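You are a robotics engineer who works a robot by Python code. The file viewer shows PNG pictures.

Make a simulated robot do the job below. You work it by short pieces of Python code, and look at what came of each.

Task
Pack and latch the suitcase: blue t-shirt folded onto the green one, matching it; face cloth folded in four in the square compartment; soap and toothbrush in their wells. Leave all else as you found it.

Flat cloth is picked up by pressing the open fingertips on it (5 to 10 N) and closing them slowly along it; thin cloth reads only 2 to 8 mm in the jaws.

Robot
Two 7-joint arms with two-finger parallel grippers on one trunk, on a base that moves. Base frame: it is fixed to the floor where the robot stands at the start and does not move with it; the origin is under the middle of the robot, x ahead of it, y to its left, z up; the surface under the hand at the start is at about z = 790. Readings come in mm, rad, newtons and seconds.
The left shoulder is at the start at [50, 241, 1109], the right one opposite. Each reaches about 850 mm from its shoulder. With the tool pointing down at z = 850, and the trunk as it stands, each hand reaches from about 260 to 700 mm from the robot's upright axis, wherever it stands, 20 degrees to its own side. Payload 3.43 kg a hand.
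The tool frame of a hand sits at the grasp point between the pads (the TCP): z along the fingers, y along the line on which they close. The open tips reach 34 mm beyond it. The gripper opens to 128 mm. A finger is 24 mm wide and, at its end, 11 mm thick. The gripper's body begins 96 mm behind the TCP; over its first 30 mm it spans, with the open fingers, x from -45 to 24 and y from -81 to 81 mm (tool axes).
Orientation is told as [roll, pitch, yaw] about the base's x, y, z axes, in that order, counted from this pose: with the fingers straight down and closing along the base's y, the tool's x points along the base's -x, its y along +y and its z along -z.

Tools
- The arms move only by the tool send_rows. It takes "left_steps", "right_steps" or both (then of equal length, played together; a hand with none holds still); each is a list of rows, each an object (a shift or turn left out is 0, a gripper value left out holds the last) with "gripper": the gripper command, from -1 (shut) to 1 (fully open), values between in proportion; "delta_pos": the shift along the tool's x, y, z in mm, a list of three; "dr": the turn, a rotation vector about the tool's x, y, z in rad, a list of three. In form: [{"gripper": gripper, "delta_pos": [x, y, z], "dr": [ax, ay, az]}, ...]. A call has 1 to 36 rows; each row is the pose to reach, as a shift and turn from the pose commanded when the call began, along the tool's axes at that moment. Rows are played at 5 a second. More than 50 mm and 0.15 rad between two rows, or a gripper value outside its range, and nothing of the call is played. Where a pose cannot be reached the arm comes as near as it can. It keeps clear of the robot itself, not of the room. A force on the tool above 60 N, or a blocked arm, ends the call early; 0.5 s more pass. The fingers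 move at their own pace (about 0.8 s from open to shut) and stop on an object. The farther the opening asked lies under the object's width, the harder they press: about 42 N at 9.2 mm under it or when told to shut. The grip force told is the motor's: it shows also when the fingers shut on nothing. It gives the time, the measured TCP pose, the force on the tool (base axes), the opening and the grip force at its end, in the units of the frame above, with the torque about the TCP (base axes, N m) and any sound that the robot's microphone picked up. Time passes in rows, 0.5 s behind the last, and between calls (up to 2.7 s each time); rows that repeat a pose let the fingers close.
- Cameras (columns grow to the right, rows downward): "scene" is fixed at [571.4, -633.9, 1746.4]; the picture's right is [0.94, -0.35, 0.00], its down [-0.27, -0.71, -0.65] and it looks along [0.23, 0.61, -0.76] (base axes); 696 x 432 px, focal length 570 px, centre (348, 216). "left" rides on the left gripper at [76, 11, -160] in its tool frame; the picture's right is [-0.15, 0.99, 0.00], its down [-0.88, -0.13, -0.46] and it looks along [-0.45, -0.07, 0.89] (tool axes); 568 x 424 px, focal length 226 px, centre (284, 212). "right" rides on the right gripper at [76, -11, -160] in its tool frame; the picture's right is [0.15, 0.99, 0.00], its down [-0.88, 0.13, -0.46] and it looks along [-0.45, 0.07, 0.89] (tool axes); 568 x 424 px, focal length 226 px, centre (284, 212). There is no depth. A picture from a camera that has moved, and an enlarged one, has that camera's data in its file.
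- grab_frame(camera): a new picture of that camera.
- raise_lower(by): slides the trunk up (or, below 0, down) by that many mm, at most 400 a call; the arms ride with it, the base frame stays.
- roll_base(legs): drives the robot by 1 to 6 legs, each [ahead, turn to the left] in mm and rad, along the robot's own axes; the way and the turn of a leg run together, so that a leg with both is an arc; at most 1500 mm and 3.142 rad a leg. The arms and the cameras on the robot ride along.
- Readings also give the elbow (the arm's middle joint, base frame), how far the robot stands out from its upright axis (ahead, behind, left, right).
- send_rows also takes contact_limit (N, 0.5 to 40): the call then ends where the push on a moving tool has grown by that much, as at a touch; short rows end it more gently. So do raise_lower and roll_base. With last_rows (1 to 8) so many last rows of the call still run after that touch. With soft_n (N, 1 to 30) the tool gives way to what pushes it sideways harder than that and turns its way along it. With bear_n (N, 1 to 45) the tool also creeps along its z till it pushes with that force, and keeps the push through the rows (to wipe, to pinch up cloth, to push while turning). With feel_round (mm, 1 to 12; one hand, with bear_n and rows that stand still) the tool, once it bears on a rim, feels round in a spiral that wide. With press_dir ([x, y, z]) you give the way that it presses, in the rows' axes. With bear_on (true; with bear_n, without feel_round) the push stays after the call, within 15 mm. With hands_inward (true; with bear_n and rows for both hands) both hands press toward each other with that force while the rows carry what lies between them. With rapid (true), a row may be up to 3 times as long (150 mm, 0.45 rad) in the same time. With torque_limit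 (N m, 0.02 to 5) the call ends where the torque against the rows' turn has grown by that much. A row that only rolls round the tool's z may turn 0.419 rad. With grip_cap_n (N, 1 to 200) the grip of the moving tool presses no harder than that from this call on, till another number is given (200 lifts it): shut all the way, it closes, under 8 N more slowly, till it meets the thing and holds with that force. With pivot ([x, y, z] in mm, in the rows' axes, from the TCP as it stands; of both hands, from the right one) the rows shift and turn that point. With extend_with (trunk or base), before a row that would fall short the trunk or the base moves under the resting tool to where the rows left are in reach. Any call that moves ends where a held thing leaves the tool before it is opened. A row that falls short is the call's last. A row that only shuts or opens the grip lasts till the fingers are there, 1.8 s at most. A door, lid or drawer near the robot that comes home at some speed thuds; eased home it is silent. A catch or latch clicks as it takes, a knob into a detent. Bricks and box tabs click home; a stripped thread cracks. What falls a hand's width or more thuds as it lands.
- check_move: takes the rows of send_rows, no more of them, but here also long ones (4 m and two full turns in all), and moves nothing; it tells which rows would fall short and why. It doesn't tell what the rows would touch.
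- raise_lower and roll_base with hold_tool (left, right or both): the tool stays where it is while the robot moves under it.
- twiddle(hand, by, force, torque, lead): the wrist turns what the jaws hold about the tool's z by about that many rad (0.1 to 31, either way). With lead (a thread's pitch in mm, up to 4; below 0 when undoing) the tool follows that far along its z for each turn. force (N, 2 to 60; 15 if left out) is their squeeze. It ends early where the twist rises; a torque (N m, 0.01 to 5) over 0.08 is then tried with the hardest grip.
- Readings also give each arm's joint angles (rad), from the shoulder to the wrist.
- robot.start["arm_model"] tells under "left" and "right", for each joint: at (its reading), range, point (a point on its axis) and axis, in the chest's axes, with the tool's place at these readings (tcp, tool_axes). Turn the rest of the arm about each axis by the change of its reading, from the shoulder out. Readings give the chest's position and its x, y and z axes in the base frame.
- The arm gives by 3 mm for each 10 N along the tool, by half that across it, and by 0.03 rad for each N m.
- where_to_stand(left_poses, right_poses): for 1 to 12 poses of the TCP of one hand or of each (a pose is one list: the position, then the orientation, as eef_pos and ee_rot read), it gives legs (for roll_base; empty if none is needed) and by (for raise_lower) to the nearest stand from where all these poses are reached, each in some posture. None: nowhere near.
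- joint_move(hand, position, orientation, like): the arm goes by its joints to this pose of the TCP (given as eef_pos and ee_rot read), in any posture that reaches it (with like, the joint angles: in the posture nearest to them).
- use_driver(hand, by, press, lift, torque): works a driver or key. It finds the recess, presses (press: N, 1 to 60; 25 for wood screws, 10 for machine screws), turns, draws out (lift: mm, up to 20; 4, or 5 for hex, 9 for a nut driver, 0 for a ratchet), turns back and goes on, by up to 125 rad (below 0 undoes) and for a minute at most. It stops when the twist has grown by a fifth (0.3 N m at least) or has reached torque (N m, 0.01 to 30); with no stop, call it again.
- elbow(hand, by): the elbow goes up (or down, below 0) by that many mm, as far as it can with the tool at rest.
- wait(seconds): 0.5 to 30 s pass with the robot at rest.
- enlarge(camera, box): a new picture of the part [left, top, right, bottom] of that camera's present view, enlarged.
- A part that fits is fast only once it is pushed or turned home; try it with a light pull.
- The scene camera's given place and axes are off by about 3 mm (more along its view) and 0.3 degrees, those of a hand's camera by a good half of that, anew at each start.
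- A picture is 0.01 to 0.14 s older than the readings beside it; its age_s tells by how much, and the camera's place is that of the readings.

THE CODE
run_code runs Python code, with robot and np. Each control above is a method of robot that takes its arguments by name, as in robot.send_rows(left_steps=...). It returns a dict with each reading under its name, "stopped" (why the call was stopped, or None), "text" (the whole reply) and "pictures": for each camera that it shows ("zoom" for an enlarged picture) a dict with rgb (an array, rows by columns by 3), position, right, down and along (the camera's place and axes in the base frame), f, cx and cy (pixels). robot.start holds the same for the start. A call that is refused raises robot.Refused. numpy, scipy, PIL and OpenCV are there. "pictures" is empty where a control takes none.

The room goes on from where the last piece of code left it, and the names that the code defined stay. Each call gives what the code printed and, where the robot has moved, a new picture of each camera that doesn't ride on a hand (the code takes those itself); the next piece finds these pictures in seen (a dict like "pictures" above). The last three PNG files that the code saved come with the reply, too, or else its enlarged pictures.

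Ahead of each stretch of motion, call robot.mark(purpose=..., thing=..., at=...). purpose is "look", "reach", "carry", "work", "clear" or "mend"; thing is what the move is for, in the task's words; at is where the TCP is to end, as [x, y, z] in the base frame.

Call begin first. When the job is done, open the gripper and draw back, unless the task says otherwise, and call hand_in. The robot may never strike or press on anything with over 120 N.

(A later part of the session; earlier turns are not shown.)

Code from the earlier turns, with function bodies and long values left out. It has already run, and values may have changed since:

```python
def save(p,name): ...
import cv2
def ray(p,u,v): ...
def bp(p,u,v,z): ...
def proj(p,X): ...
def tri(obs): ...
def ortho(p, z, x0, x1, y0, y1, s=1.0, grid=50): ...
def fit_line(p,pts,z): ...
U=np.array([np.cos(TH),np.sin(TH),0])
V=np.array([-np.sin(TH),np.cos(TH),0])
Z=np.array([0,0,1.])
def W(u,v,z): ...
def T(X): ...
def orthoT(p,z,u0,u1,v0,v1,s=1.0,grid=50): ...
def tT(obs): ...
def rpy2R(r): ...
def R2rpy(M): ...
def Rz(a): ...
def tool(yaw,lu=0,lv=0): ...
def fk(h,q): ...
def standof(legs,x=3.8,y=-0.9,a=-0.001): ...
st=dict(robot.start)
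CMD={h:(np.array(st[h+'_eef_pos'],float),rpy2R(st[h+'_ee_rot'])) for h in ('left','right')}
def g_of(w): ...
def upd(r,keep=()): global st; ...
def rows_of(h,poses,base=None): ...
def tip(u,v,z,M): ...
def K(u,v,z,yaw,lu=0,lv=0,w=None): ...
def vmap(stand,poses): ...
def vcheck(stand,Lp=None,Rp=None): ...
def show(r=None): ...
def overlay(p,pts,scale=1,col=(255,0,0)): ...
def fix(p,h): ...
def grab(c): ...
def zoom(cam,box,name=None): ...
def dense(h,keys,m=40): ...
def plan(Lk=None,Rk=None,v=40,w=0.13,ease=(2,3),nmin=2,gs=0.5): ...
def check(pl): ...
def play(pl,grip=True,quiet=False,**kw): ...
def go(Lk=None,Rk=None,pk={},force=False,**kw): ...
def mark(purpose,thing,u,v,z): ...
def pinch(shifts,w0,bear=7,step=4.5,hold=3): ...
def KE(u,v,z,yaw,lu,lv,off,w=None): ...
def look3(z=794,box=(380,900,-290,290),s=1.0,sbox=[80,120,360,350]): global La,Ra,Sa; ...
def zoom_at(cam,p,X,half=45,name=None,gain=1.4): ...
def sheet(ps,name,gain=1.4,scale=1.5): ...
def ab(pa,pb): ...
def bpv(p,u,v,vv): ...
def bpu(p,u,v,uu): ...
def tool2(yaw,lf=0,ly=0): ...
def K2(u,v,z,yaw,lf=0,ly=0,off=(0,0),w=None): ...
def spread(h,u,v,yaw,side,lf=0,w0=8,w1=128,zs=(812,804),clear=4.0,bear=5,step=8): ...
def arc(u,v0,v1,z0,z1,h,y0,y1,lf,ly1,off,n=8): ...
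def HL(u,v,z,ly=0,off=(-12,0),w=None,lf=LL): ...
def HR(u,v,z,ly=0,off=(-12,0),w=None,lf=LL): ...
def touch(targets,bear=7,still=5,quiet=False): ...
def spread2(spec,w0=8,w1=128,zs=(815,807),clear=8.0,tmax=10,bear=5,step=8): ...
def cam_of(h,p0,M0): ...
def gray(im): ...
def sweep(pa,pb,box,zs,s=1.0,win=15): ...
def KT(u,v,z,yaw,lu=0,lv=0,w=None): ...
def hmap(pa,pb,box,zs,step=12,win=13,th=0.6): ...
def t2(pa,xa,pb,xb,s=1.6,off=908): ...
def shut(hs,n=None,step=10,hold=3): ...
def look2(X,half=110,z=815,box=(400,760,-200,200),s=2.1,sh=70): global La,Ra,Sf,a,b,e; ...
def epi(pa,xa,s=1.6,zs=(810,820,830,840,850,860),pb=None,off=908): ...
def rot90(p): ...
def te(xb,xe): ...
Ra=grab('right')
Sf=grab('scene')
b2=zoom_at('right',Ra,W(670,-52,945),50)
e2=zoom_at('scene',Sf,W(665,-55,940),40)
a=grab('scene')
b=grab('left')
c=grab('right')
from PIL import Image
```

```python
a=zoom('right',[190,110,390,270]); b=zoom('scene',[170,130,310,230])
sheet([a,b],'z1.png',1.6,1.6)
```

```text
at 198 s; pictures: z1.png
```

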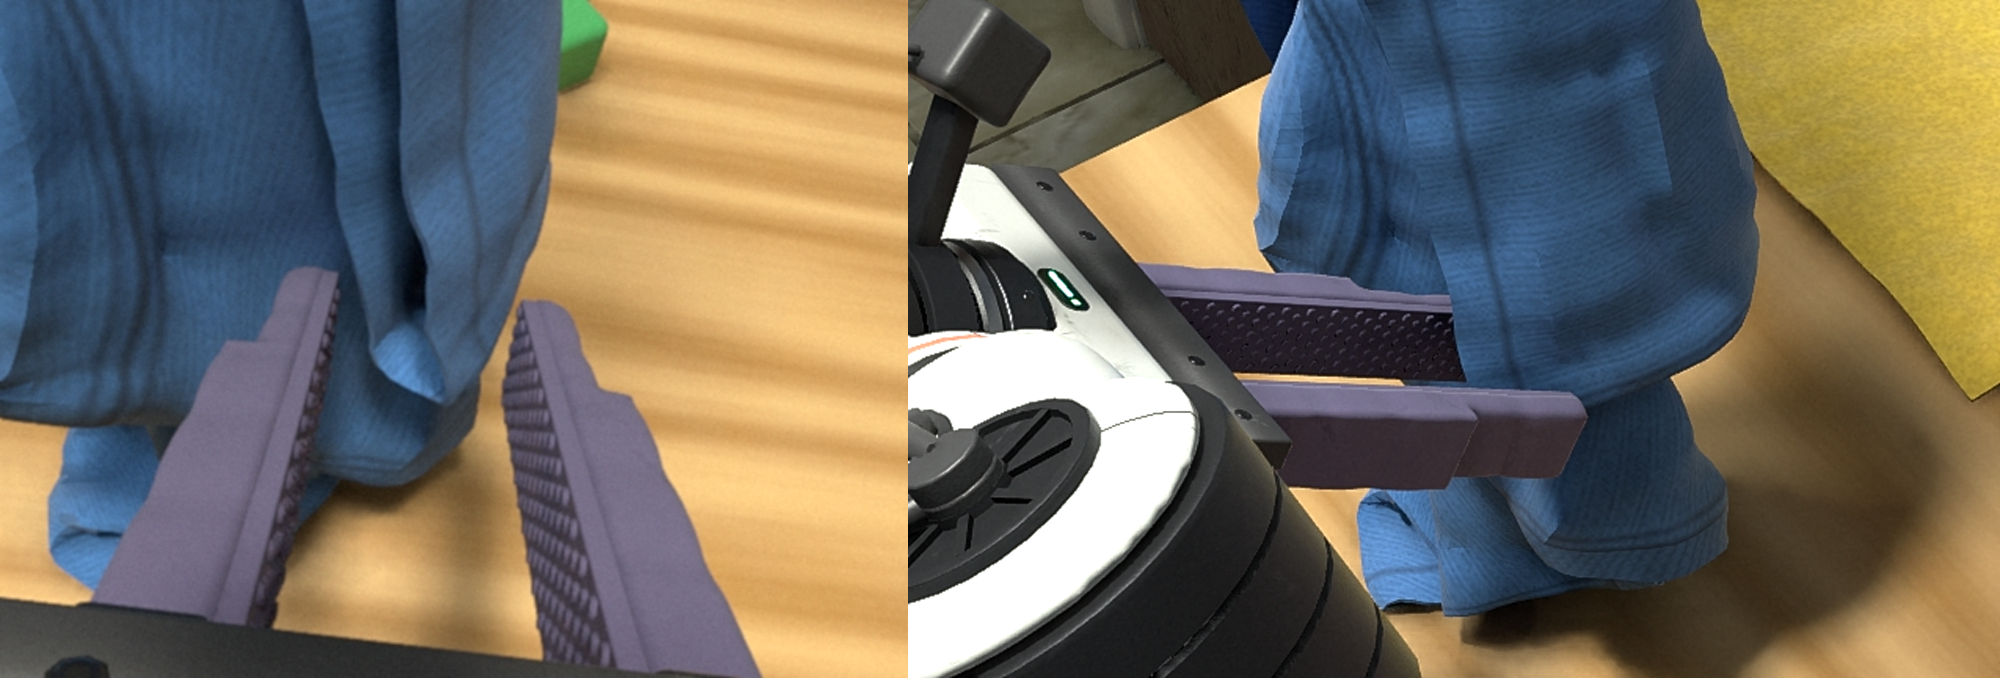

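```python
mark('mend','blue t-shirt',683,-52,939)
go(None,[KT(683,-52,940,-180,-85,0)])
shut(['right'])
a=zoom('right',[190,110,390,270]); b=zoom('scene',[170,130,310,230])
sheet([a,b],'z1.png',1.6,1.6)
```

```text
7 rows; every row is in reach
t 200.2 stopped None base [138.3  -3.2] 0.3 chest z 1108.9
  left tip [ 679.   -10.3 1225.6] z [0.01, -0.67, -0.75] y [-0.0, -0.75, 0.67] w 2.1 gf 36.2 F [ 1.   3.2 -0.5] elb [ 449.2  286.  1270. ] q [2.12, 0.22, -1.48, 0.69, -0.76, 1.65, 0.74]
  right tip [683.6 -52.1 937.9] z [1.0, 0.0, -0.09] y [0.0, -1.0, 0.0] w 34.6 gf 0.1 F [-3.3 -0.1 -1. ] elb [ 488.4 -229.3 1193. ] q [1.89, -0.0, -2.41, 2.13, -2.86, 1.81, 2.52]
t 211.8 stopped None base [138.3  -3.2] 0.3 chest z 1108.9
  left tip [ 679.1  -10.2 1225.6] z [0.01, -0.67, -0.75] y [-0.0, -0.75, 0.67] w 2.1 gf 36.4 F [ 1.   3.1 -0.6] elb [ 449.2  286.  1270. ] q [2.12, 0.22, -1.48, 0.69, -0.76, 1.65, 0.74]
  right tip [683.7 -52.1 937.7] z [1.0, 0.0, -0.09] y [0.0, -1.0, -0.0] w 2.8 gf 18.4 F [-3.3  0.7 -1.1] elb [ 488.5 -229.4 1192. ] q [1.89, -0.0, -2.41, 2.13, -2.86, 1.82, 2.52]
  > left_mean force: [0.02, 3.34, -0.48]
  > right_mean force: [-3.34, -0.25, -1.11]
at 212 s; pictures: scene, z1.png
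```

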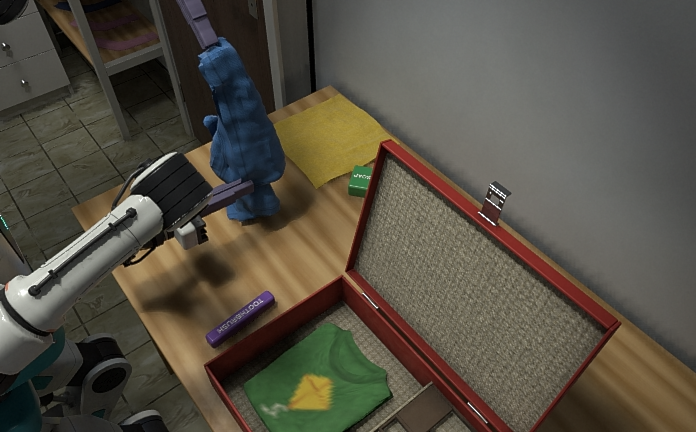

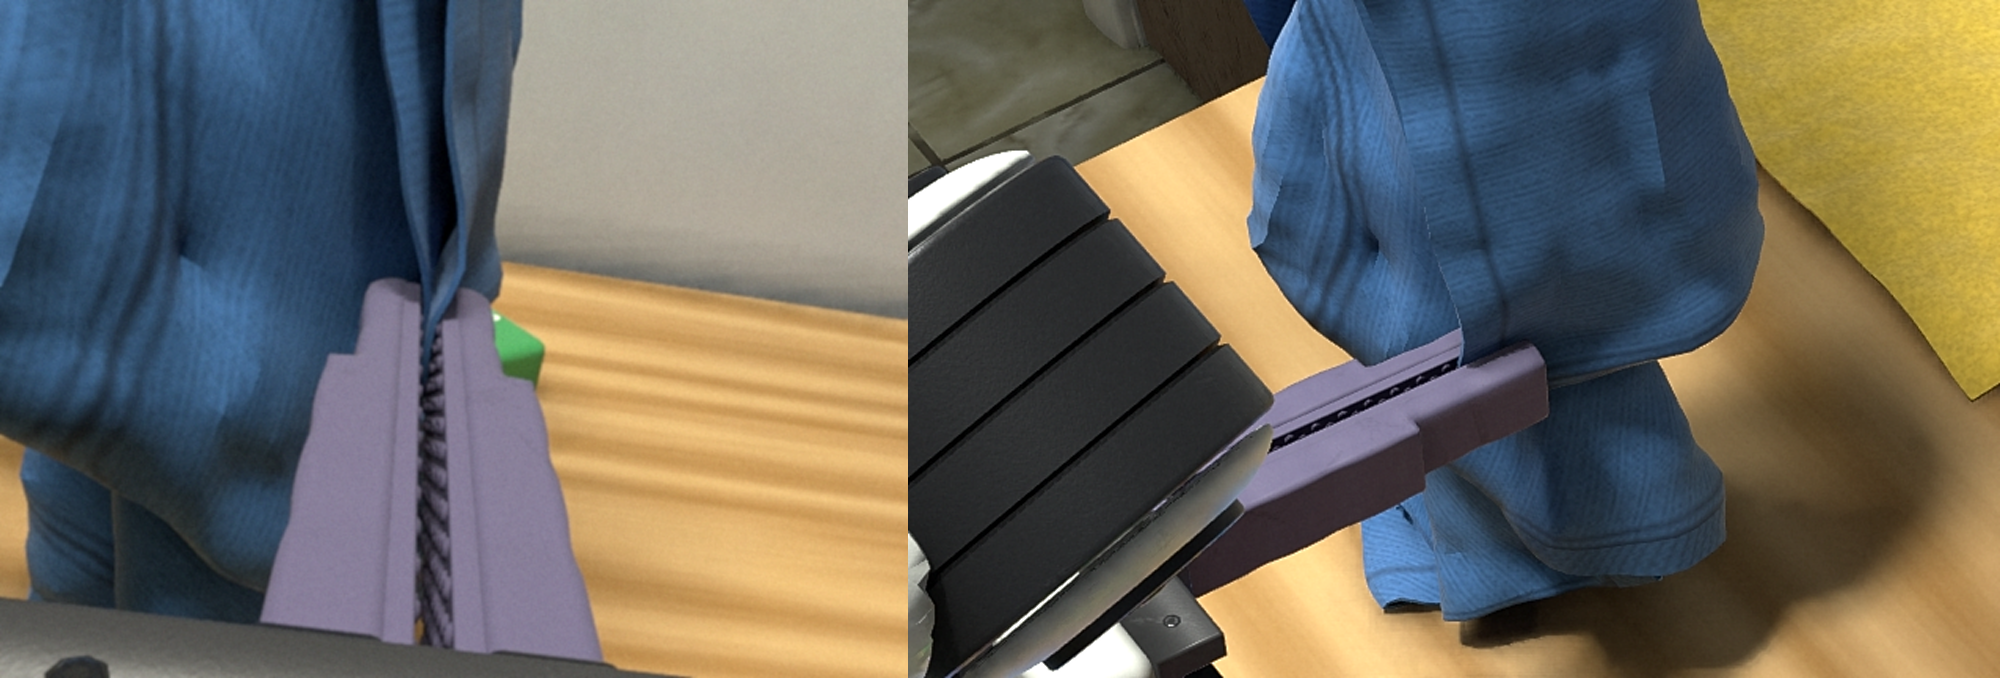

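```python
show()
Lk=[K2(665,35,1232,205,0,-28),K2(630,100,1238,240,0,-12),K2(600,145,1240,270,0,0)]
Rk=[KT(655,-110,1010,-160,-62,0),KT(620,-135,1130,-125,-30,0),KT(600,-125,1240,-90,0,0)]
pl=plan(Lk,Rk,v=30,w=0.12)
print(len(pl['left']),check(pl))
for a,b in zip(pl['left'],pl['right']):
    ta=T(a[0]+34*a[1][:,2]); tb=T(b[0]+34*b[1][:,2]); print(ta,tb,round(np.linalg.norm(ta-tb)))
```

```text
t 211.8 stopped None base [138.3  -3.2] 0.3 chest z 1108.9
  left tip [ 679.1  -10.2 1225.6] z [0.01, -0.67, -0.75] y [-0.0, -0.75, 0.67] w 2.1 gf 36.4 F [ 1.   3.1 -0.6] elb [ 449.2  286.  1270. ] q [2.12, 0.22, -1.48, 0.69, -0.76, 1.65, 0.74]
  right tip [683.7 -52.1 937.7] z [1.0, 0.0, -0.09] y [0.0, -1.0, -0.0] w 2.8 gf 18.4 F [-3.3  0.7 -1.1] elb [ 488.5 -229.4 1192. ] q [1.89, -0.0, -2.41, 2.13, -2.86, 1.82, 2.52]
  > left_mean force: [0.02, 3.34, -0.48]
  > right_mean force: [-3.34, -0.25, -1.11]
21 every row is in reach
[ 679.6   -7.4 1228.2] [681.2 -57.4 943.5] 289
[ 678.3   -1.8 1228.7] [677.4 -67.8 951.3] 285
[ 675.5    7.5 1229.5] [671.5 -82.2 965.3] 279
[ 671.8   17.6 1230.4] [665.3 -94.8 981.4] 273
[ 667.5   28.6 1231.4] [ 658.8 -105.3  999.3] 268
[ 663.6   38.4 1232.3] [ 653.  -112.2 1015.8] 264
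[ 659.6   47.1 1233.2] [ 648.1 -117.2 1030.5] 261
[ 654.8   56.6 1234.1] [ 642.8 -122.  1047.2] 259
[ 649.4   66.6 1235.1] [ 637.3 -126.5 1065. ] 258
[ 643.8   76.5 1236.1] [ 632.  -130.2 1083.4] 257
[ 638.3   86.2 1237. ] [ 626.9 -133.1 1101.8] 258
[ 633.    95.  1237.7] [ 622.4 -134.7 1119.5] 259
[ 628.3  102.9 1238.2] [ 618.6 -135.  1136.2] 259
[ 623.6  110.4 1238.6] [ 615.1 -134.8 1152.7] 260
[ 619.1  117.5 1239. ] [ 611.7 -134.4 1169.1] 262
[ 614.7  124.3 1239.4] [ 608.6 -133.5 1185.2] 264
[ 610.4  130.8 1239.7] [ 605.7 -132.1 1201.1] 266
[ 606.1  136.8 1239.9] [ 603.2 -129.9 1216.8] 268
[ 603.  141. 1240.] [ 601.5 -127.7 1228.5] 269
[ 601.   143.7 1240. ] [ 600.5 -126.  1236.2] 270
[ 600.  145. 1240.] [ 600. -125. 1240.] 270
at 212 s; pictures: scene
```

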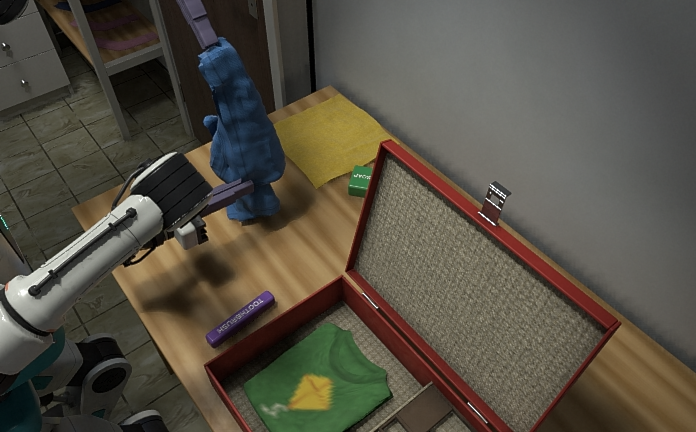

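```python
mark('mend','blue t-shirt',600,10,1240)
play(pl)
La,Ra=grab('left'),grab('right')
Image.fromarray(np.hstack([La['rgb'],Ra['rgb']])).resize((1704,636),Image.LANCZOS).save('o3.png')
b=zoom('scene',[20,0,380,260]); sheet([b],'z1.png',1.4,2)
```

```text
t 216.6 stopped None base [138.3  -3.2] 0.3 chest z 1108.9
  left tip [ 598.9  144.5 1238.4] z [0.01, -0.0, -1.0] y [1.0, -0.0, 0.01] w 1.8 gf 33.9 F [ 1.2 -0.1 -1.5] elb [ 363.4  267.2 1363. ] q [2.58, 0.14, -2.22, 0.78, -0.59, 2.01, 2.09]
  right tip [ 600.3 -125.6 1238.1] z [0.0, -0.0, -1.0] y [1.0, 0.0, 0.0] w 2.8 gf 19.0 F [ 0.7 -0.2  0. ] elb [ 366.9 -248.3 1364. ] q [2.58, 0.06, -2.29, 0.72, -0.5, 2.01, -1.05]
at 218 s; pictures: scene, o3.png, z1.png
```

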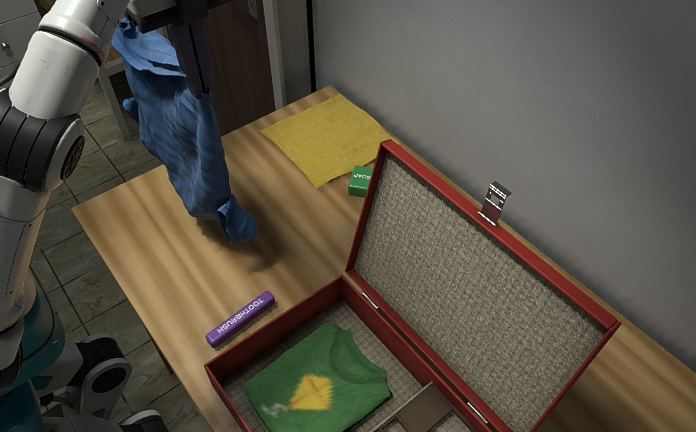

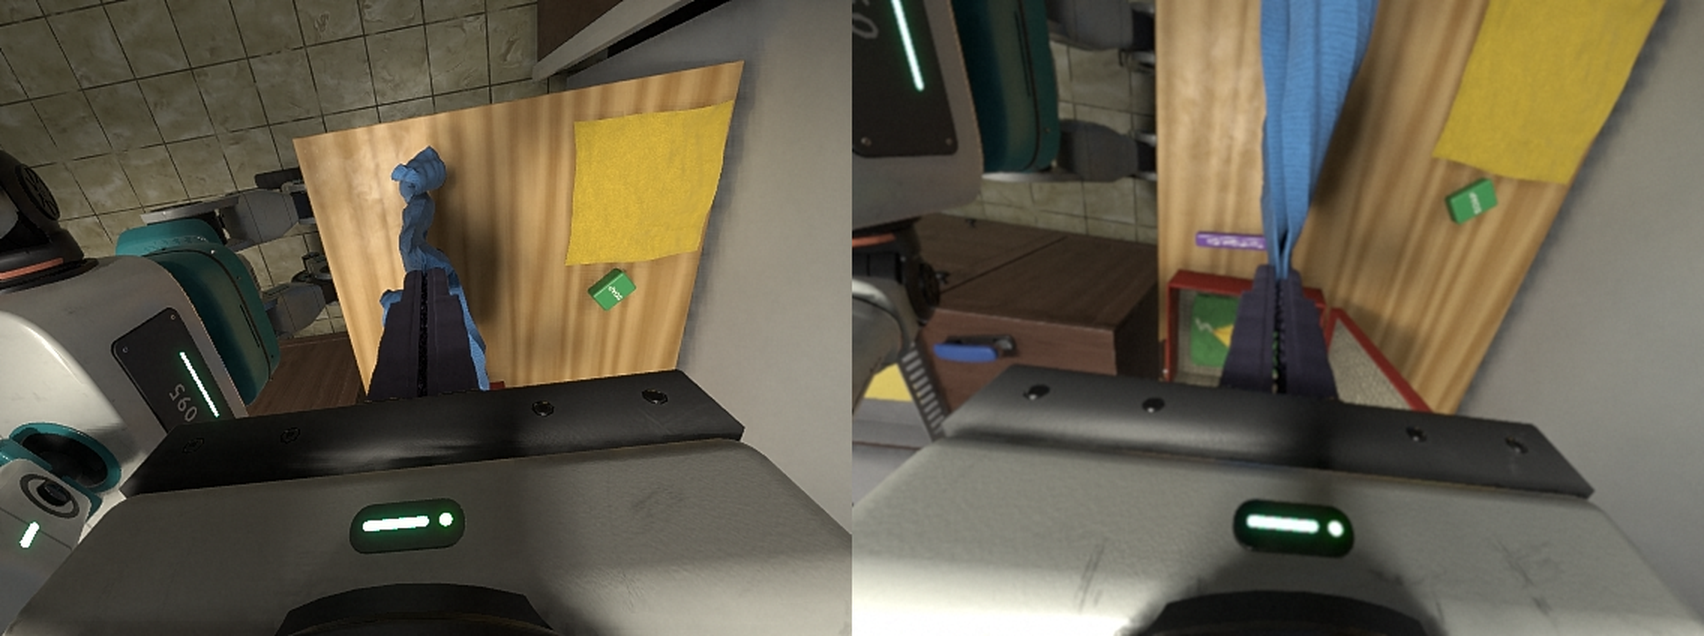

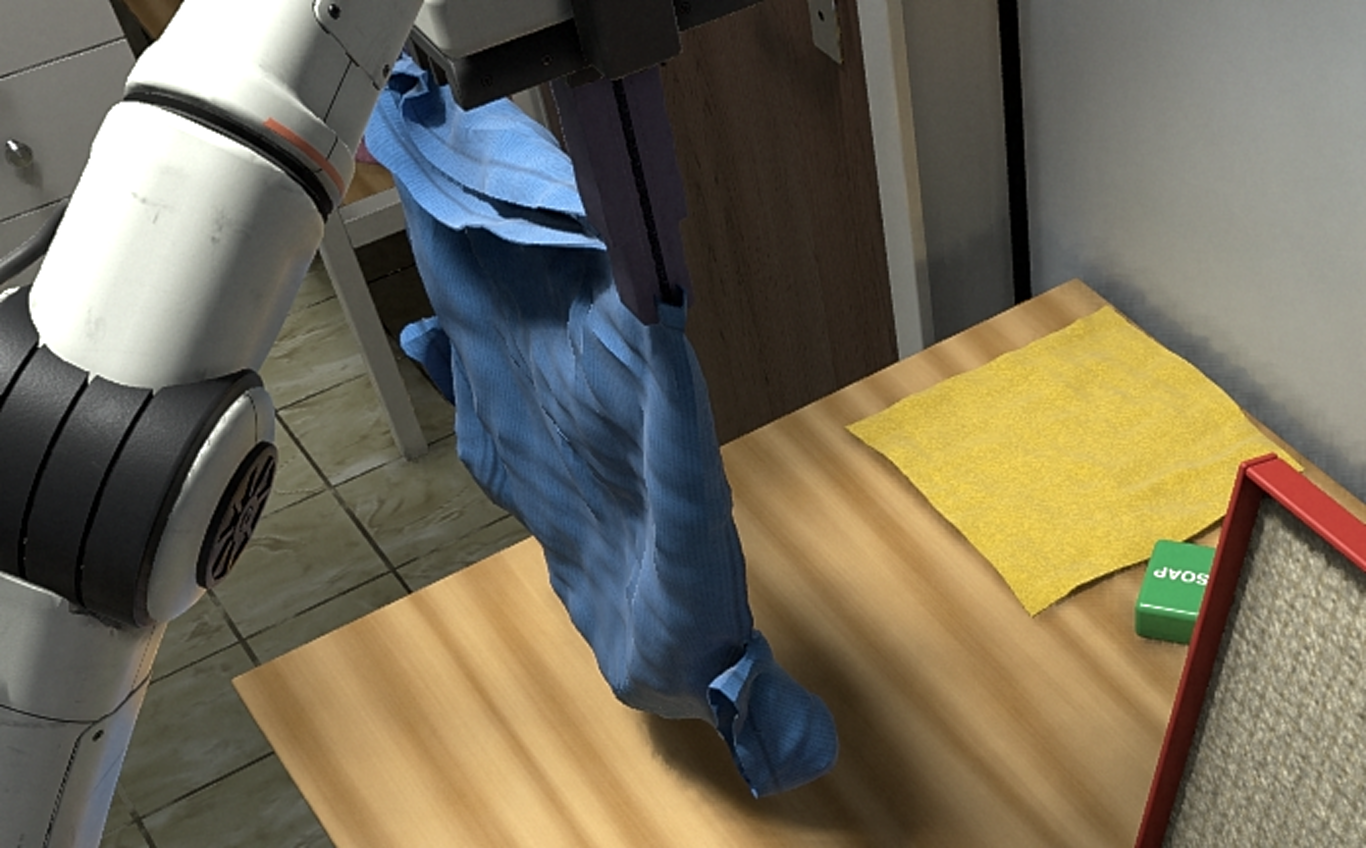

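```python
def orthoU(p,u,v0,v1,z0,z1,s=1.0,grid=50):
    zs=np.arange(z1,z0,-1/s); vs=np.arange(v1,v0,-1/s)
    A,B=np.meshgrid(zs,vs,indexing='ij')
    Q=u*U+B[...,None]*V+A[...,None]*Z
    uv=proj(p,Q).astype(np.float32)
    im=np.ascontiguousarray(cv2.remap(np.clip(p['rgb']*1.4,0,255).astype(np.uint8),uv[...,0]-.5,uv[...,1]-.5,cv2.INTER_CUBIC))
    for x in range(int(np.ceil(z0/grid))*grid,int(z1),grid):
        r=int(round((z1-x)*s)); im[r:r+1]=(im[r:r+1]*0.7+70).astype(np.uint8); cv2.putText(im,str(x),(2,r-2),cv2.FONT_HERSHEY_SIMPLEX,0.4,(255,255,255),1)
    for y in range(int(np.ceil(v0/grid))*grid,int(v1),grid):
        c=int(round((v1-y)*s)); im[:,c:c+1]=(im[:,c:c+1]*0.7+70).astype(np.uint8); cv2.putText(im,str(y),(c+2,12),cv2.FONT_HERSHEY_SIMPLEX,0.4,(255,255,255),1)
    return im
b=zoom('scene',[0,0,400,260])
Image.fromarray(orthoU(b,600,-300,350,760,1300,1.6)).save('o2.png')
a=zoom('left',[200,70,360,270]); c=zoom('scene',[90,0,230,130]); sheet([a,c],'z1.png',1.4,1.9)
```

```text
at 218 s; pictures: o2.png
```

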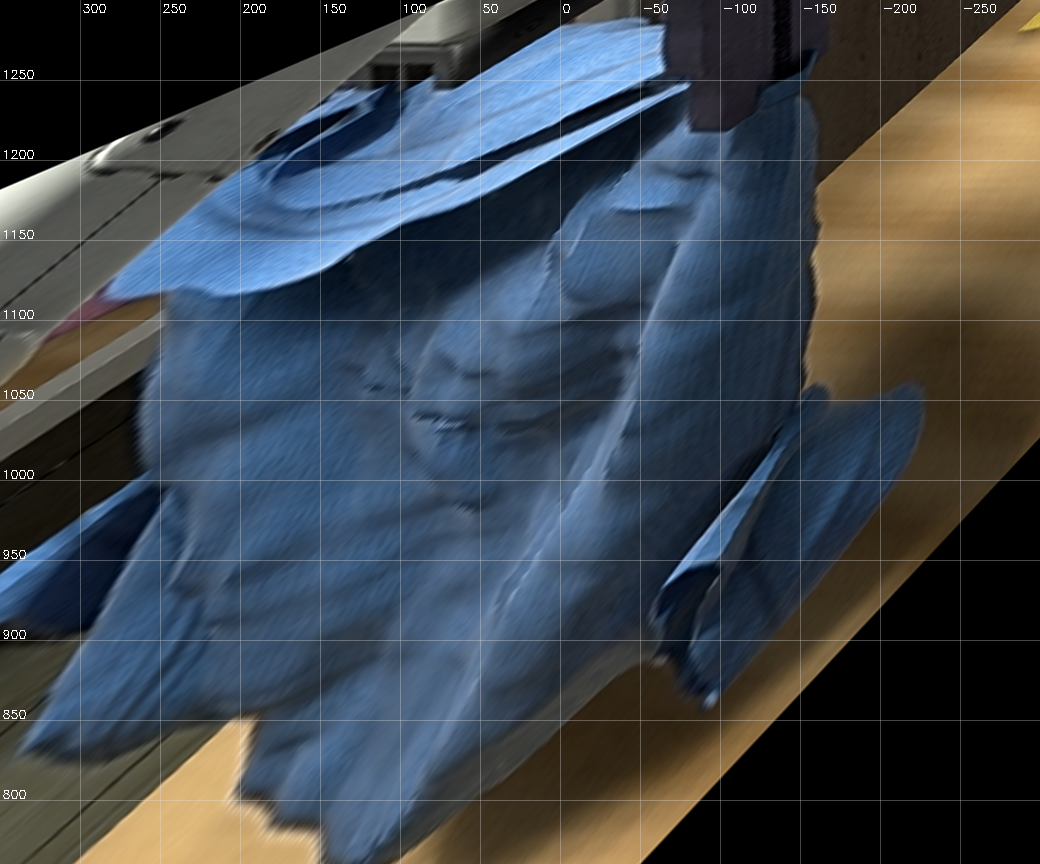

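View z1.png

```text
The path z1.png is not an absolute path, it should start with `/`. Maybe you meant /z1.png?
```

```python
import os; print(os.getcwd())
a=zoom('left',[200,70,360,270]); c=zoom('scene',[90,0,230,130]); sheet([a,c],'z3.png',1.4,1.9)
```

```text
/workdir/runs/start0
at 218 s; pictures: none, as the robot has not moved
```

View /workdir/runs/start0/z3.png

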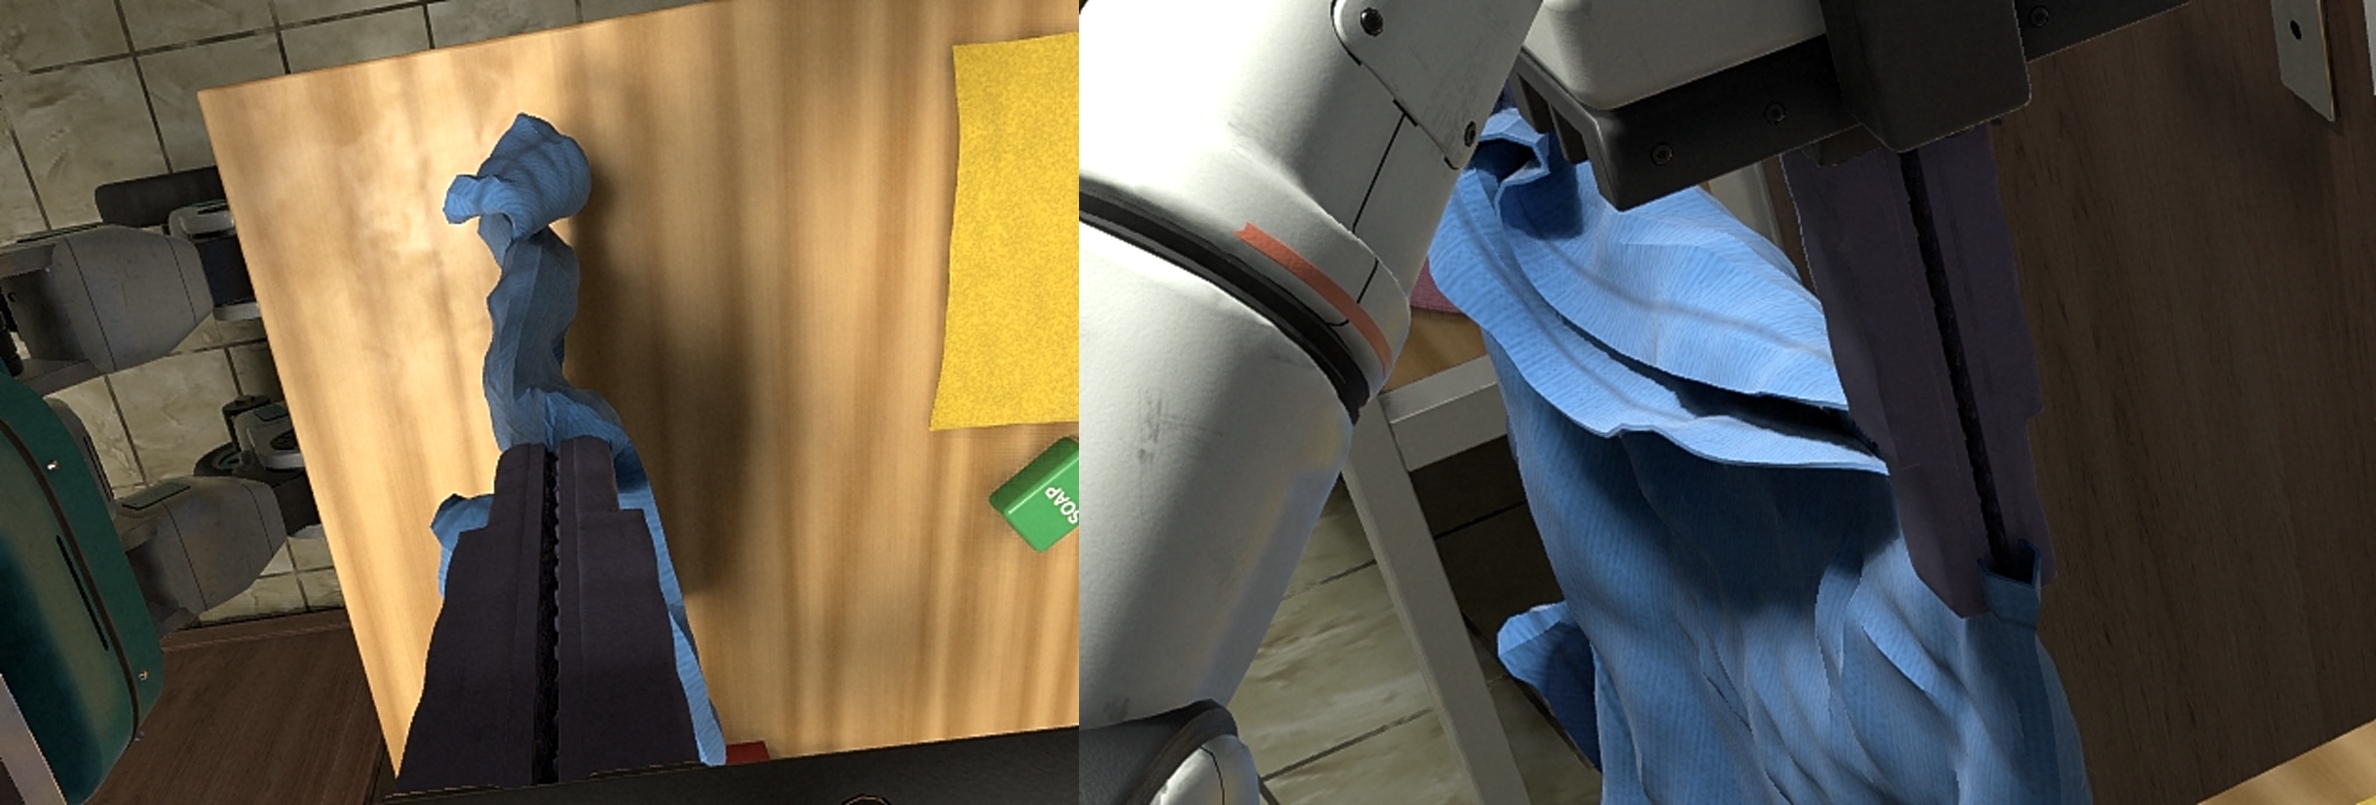

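```python
def both(u,z,lu=0,vl=157,vr=-122): return KT(u,vl,z,270,lu,0),KT(u,vr,z,-90,lu,0)
ks=[both(480,1255,0),both(370,1245,10),both(362,1170,12),both(450,1060,10),both(600,930,5),both(720,850,0),both(765,822,0)]
pl=plan([k[0] for k in ks],[k[1] for k in ks],v=36)
print(len(pl['left'])); print(check(pl))
print(st['text'])
```

```text
26
left hand would fall short: row 7 (row 7: joint 1, 6 at its end (1 is at the shoulder); short by 12.0 mm and 0.017 rad; another posture of the arm reaches the last pose; with extend_with the robot looks for a place from which the rows are in reach)
t: 216.6
left_eef_pos: [526.3, 319.7, 1272.4]
left_ee_rot: [0.009, -0.002, -1.262]
left_ft_force: [1.2, 0.3, -1.5]
left_moment: [-0.12, 0.07, -0.16]
left_gripper_width: 1.8
left_finger_force: 33.9
left_joint angles: [2.576, 0.145, -2.218, 0.784, -0.592, 2.011, 2.093]
left_elbow: [265.0, 365.0, 1363.0]
right_eef_pos: [610.0, 62.9, 1272.1]
right_ee_rot: [0.002, -0.002, -1.258]
right_ft_force: [0.7, 0.0, 0.0]
right_moment: [0.04, -0.02, -0.1]
right_gripper_width: 2.8
right_finger_force: 19.0
right_joint angles: [2.58, 0.063, -2.293, 0.723, -0.504, 2.011, -1.051]
right_elbow: [425.0, -125.0, 1364.0]
left joints allow a turn about the tool's z of: [5.061, -1.047]
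right joints allow a turn about the tool's z of: [4.014, -1.92]
trunk travel left (down, up): [-280.0, 121.0]
robot x, y, heading: [132.7, 39.0, 0.315]
stands out: [530.0, 280.0, 340.0, 320.0]
chest position: [133.6, 38.1, 1108.9]
chest axes: [[0.9513, 0.3082, -0.0001], [-0.3082, 0.9513, 0.0001], [0.0001, -0.0001, 1.0]]
at 218 s; pictures: scene
```

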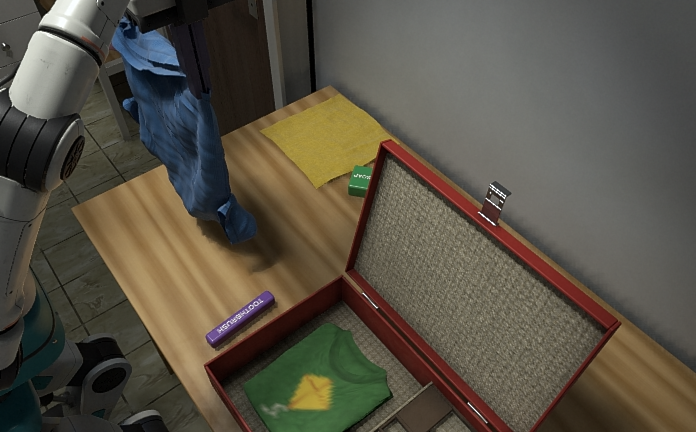

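```python
for lu in (-10,-20,-30):
  for un in (365,385):
    ks=[both(490,1248,lu/2),both(un+8,1235,lu),both(un,1165,lu/2),both(450,1060,0),both(600,930,0),both(720,850,0),both(765,822,0)]
    pl=plan([k[0] for k in ks],[k[1] for k in ks],v=36)
    print(lu,un,len(pl['left']),check(pl))
```

```text
-10 365 26 every row is in reach
-10 385 25 every row is in reach
-20 365 27 every row is in reach
-20 385 26 every row is in reach
-30 365 27 right hand would fall short: row 8, 9 (row 8: the arm would meet the robot's body; short by 11.0 mm and 0.035 rad; another posture of the arm reaches the last pose; with extend_with the robot looks for a place from which the rows are in reach)
-30 385 26 every row is in reach
at 218 s; pictures: scene
```

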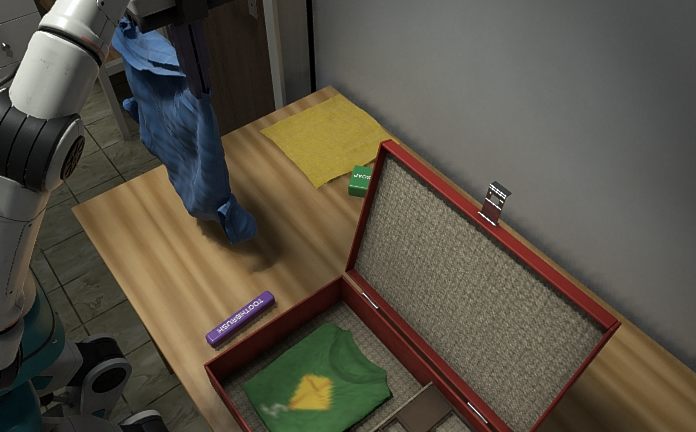

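```python
mark('mend','blue t-shirt',765,18,825)
ks=[both(490,1252,-5),both(375,1240,-10),both(365,1165,-5),both(455,1072,0),both(600,945,0),both(720,858,0),both(765,825,0)]
go([k[0] for k in ks],[k[1] for k in ks],pk=dict(v=30))
look3(z=794,box=(300,900,-290,330))
```

```text
31 rows; every row is in reach
t 225.0 stopped None base [138.3  -3.2] 0.3 chest z 1109.5
  left tip [765.  156.6 823.7] z [0.0, -0.0, -1.0] y [1.0, -0.0, 0.0] w 1.8 gf 34.1 F [ 0.4  1.1 -1. ] elb [ 493.   275.1 1151. ] q [1.74, 0.17, -2.13, 0.76, -1.06, 1.34, 2.04]
  right tip [ 764.6 -122.3  822.2] z [-0.0, -0.0, -1.0] y [1.0, -0.0, 0.0] w 2.8 gf 19.2 F [-0.2 -0.2  0.5] elb [ 498.9 -255.8 1137. ] q [1.69, 0.1, -2.02, 0.68, -1.16, 1.4, -1.04]
at 225 s; pictures: scene, z1.png, o2.png, o3.png
```

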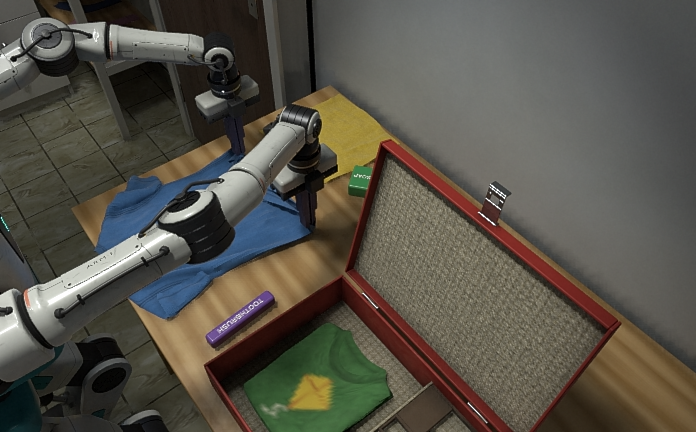

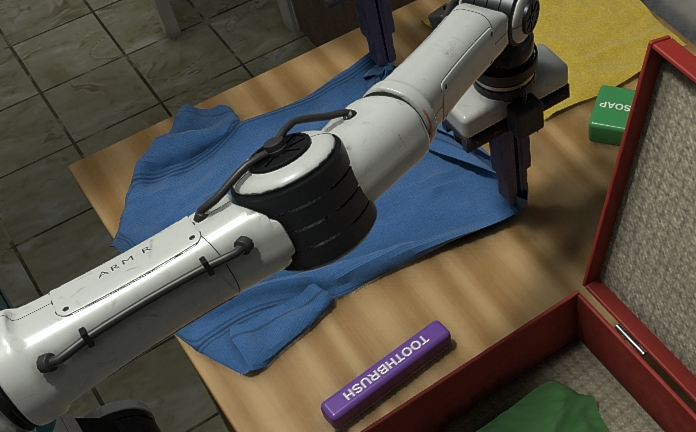

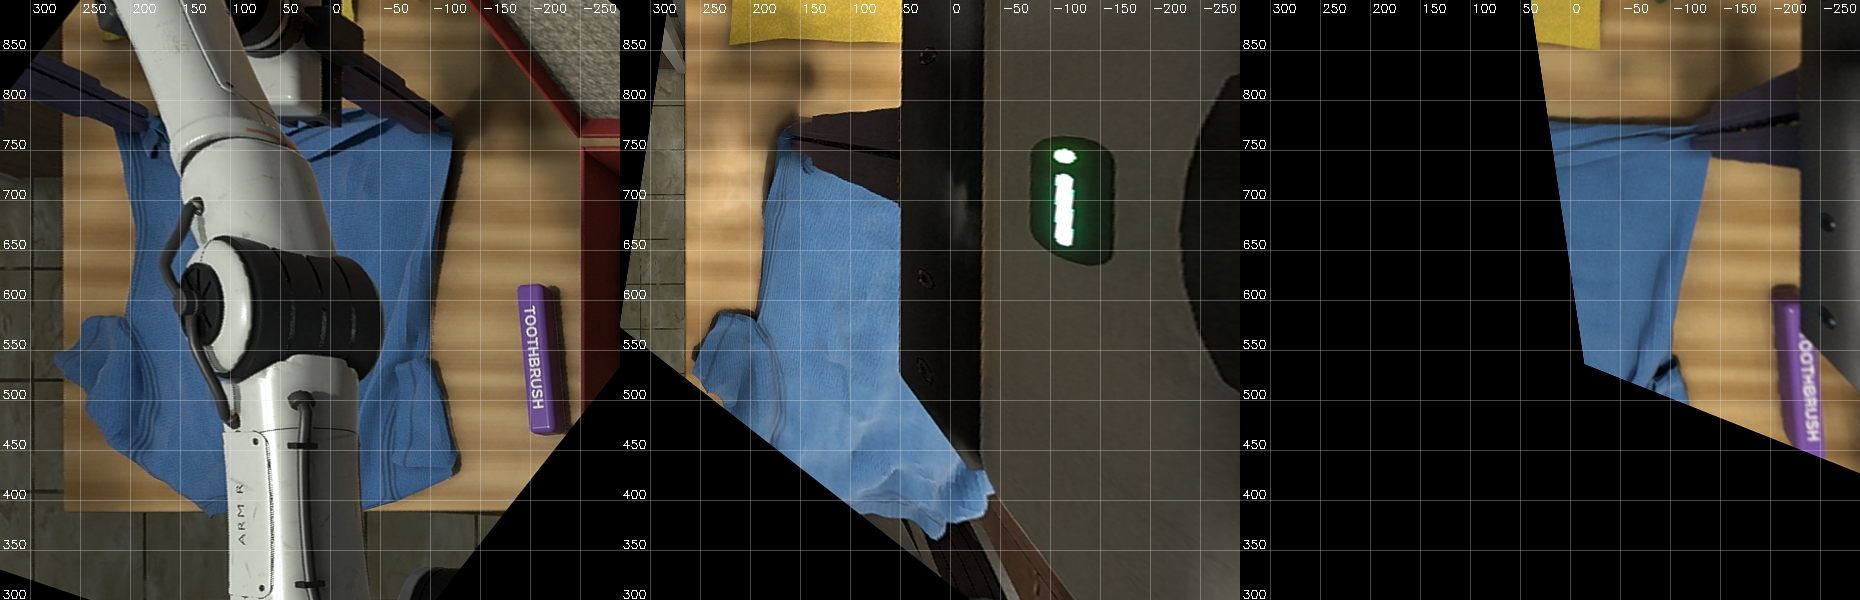

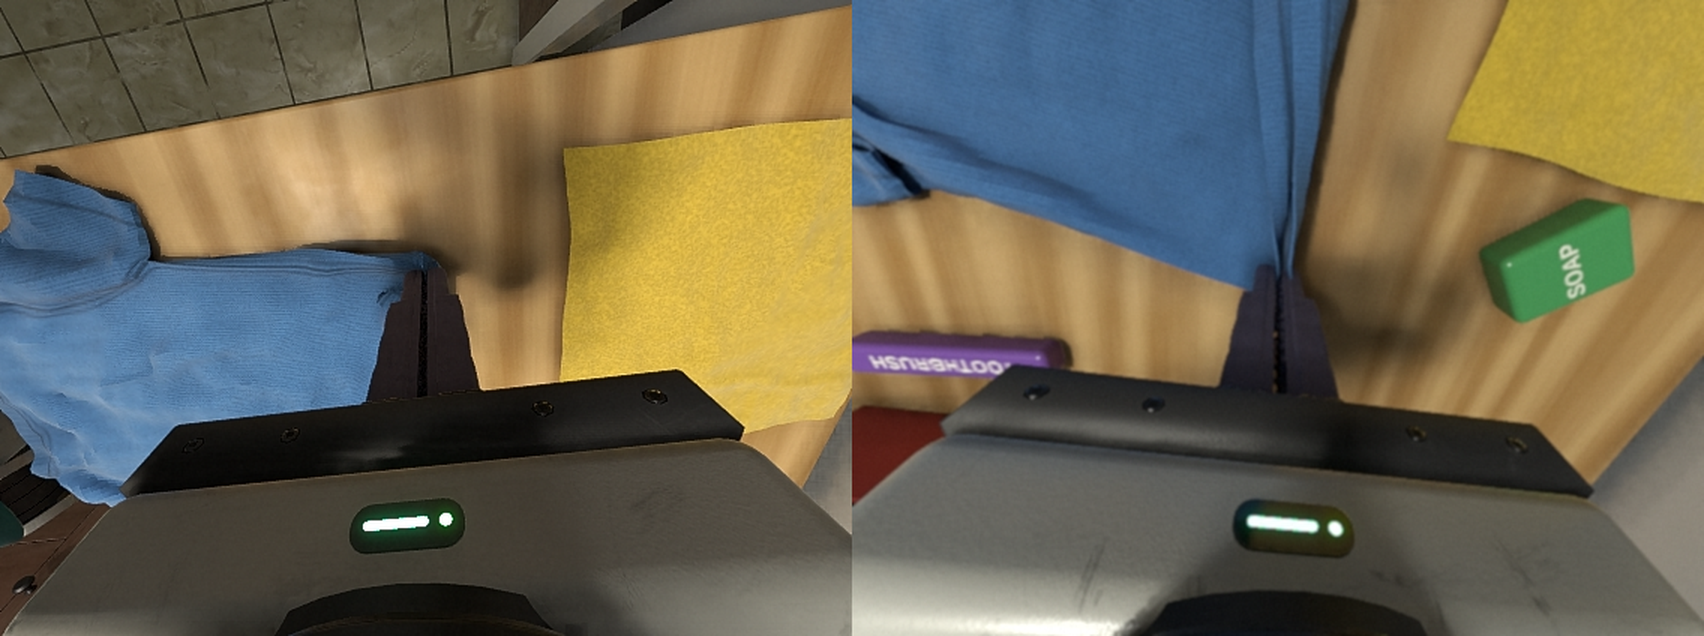

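```python
mark('mend','blue t-shirt',812,18,823)
r=robot.roll_base(legs=[[45,0]]); upd(r); show()
uL=T(CMD['left'][0]+34*CMD['left'][1][:,2]); uR=T(CMD['right'][0]+34*CMD['right'][1][:,2]); print(uL,uR)
Lk=[KT(816,157,801,270,0,0)]; Rk=[KT(816,-124,801,-90,0,0)]
print(check(plan(Lk,Rk)))
Lk2=Lk+[KE(812,157,799,270,-6,0,(0,-12),24),KE(840,160,797.5,270,-12,0,(0,-12),24),KE(850,160,850,270,-14,0,(0,-12),24)]
Rk2=Rk+[KE(812,-124,799,-90,-6,0,(0,-12),24),KE(840,-126,797.5,-90,-12,0,(0,-12),24),KE(850,-126,850,-90,-14,0,(0,-12),24)]
print(check(plan(Lk2,Rk2)))
look3(z=794,box=(300,900,-290,330))
```

```text
t 226.7 stopped None base [180.6  -1.6] 0.5 chest z 1109.5
  left tip [808.4 157.3 823.8] z [0.0, 0.0, -1.0] y [1.0, 0.0, 0.0] w 1.8 gf 34.0 F [ 0.7  0.9 -0.3] elb [ 536.   275.1 1151. ] q [1.74, 0.17, -2.13, 0.75, -1.06, 1.34, 2.04]
  right tip [ 808.1 -122.1  822.7] z [0.0, -0.0, -1.0] y [1.0, -0.0, 0.0] w 2.8 gf 18.7 F [-0.1  0.8 -0.2] elb [ 541.9 -255.9 1137. ] q [1.69, 0.1, -2.02, 0.69, -1.16, 1.4, -1.04]
[808.4 157.3 823.8] [ 808.1 -122.1  822.7]
every row is in reach
every row is in reach
at 227 s; pictures: scene, z1.png, o2.png, o3.png
```

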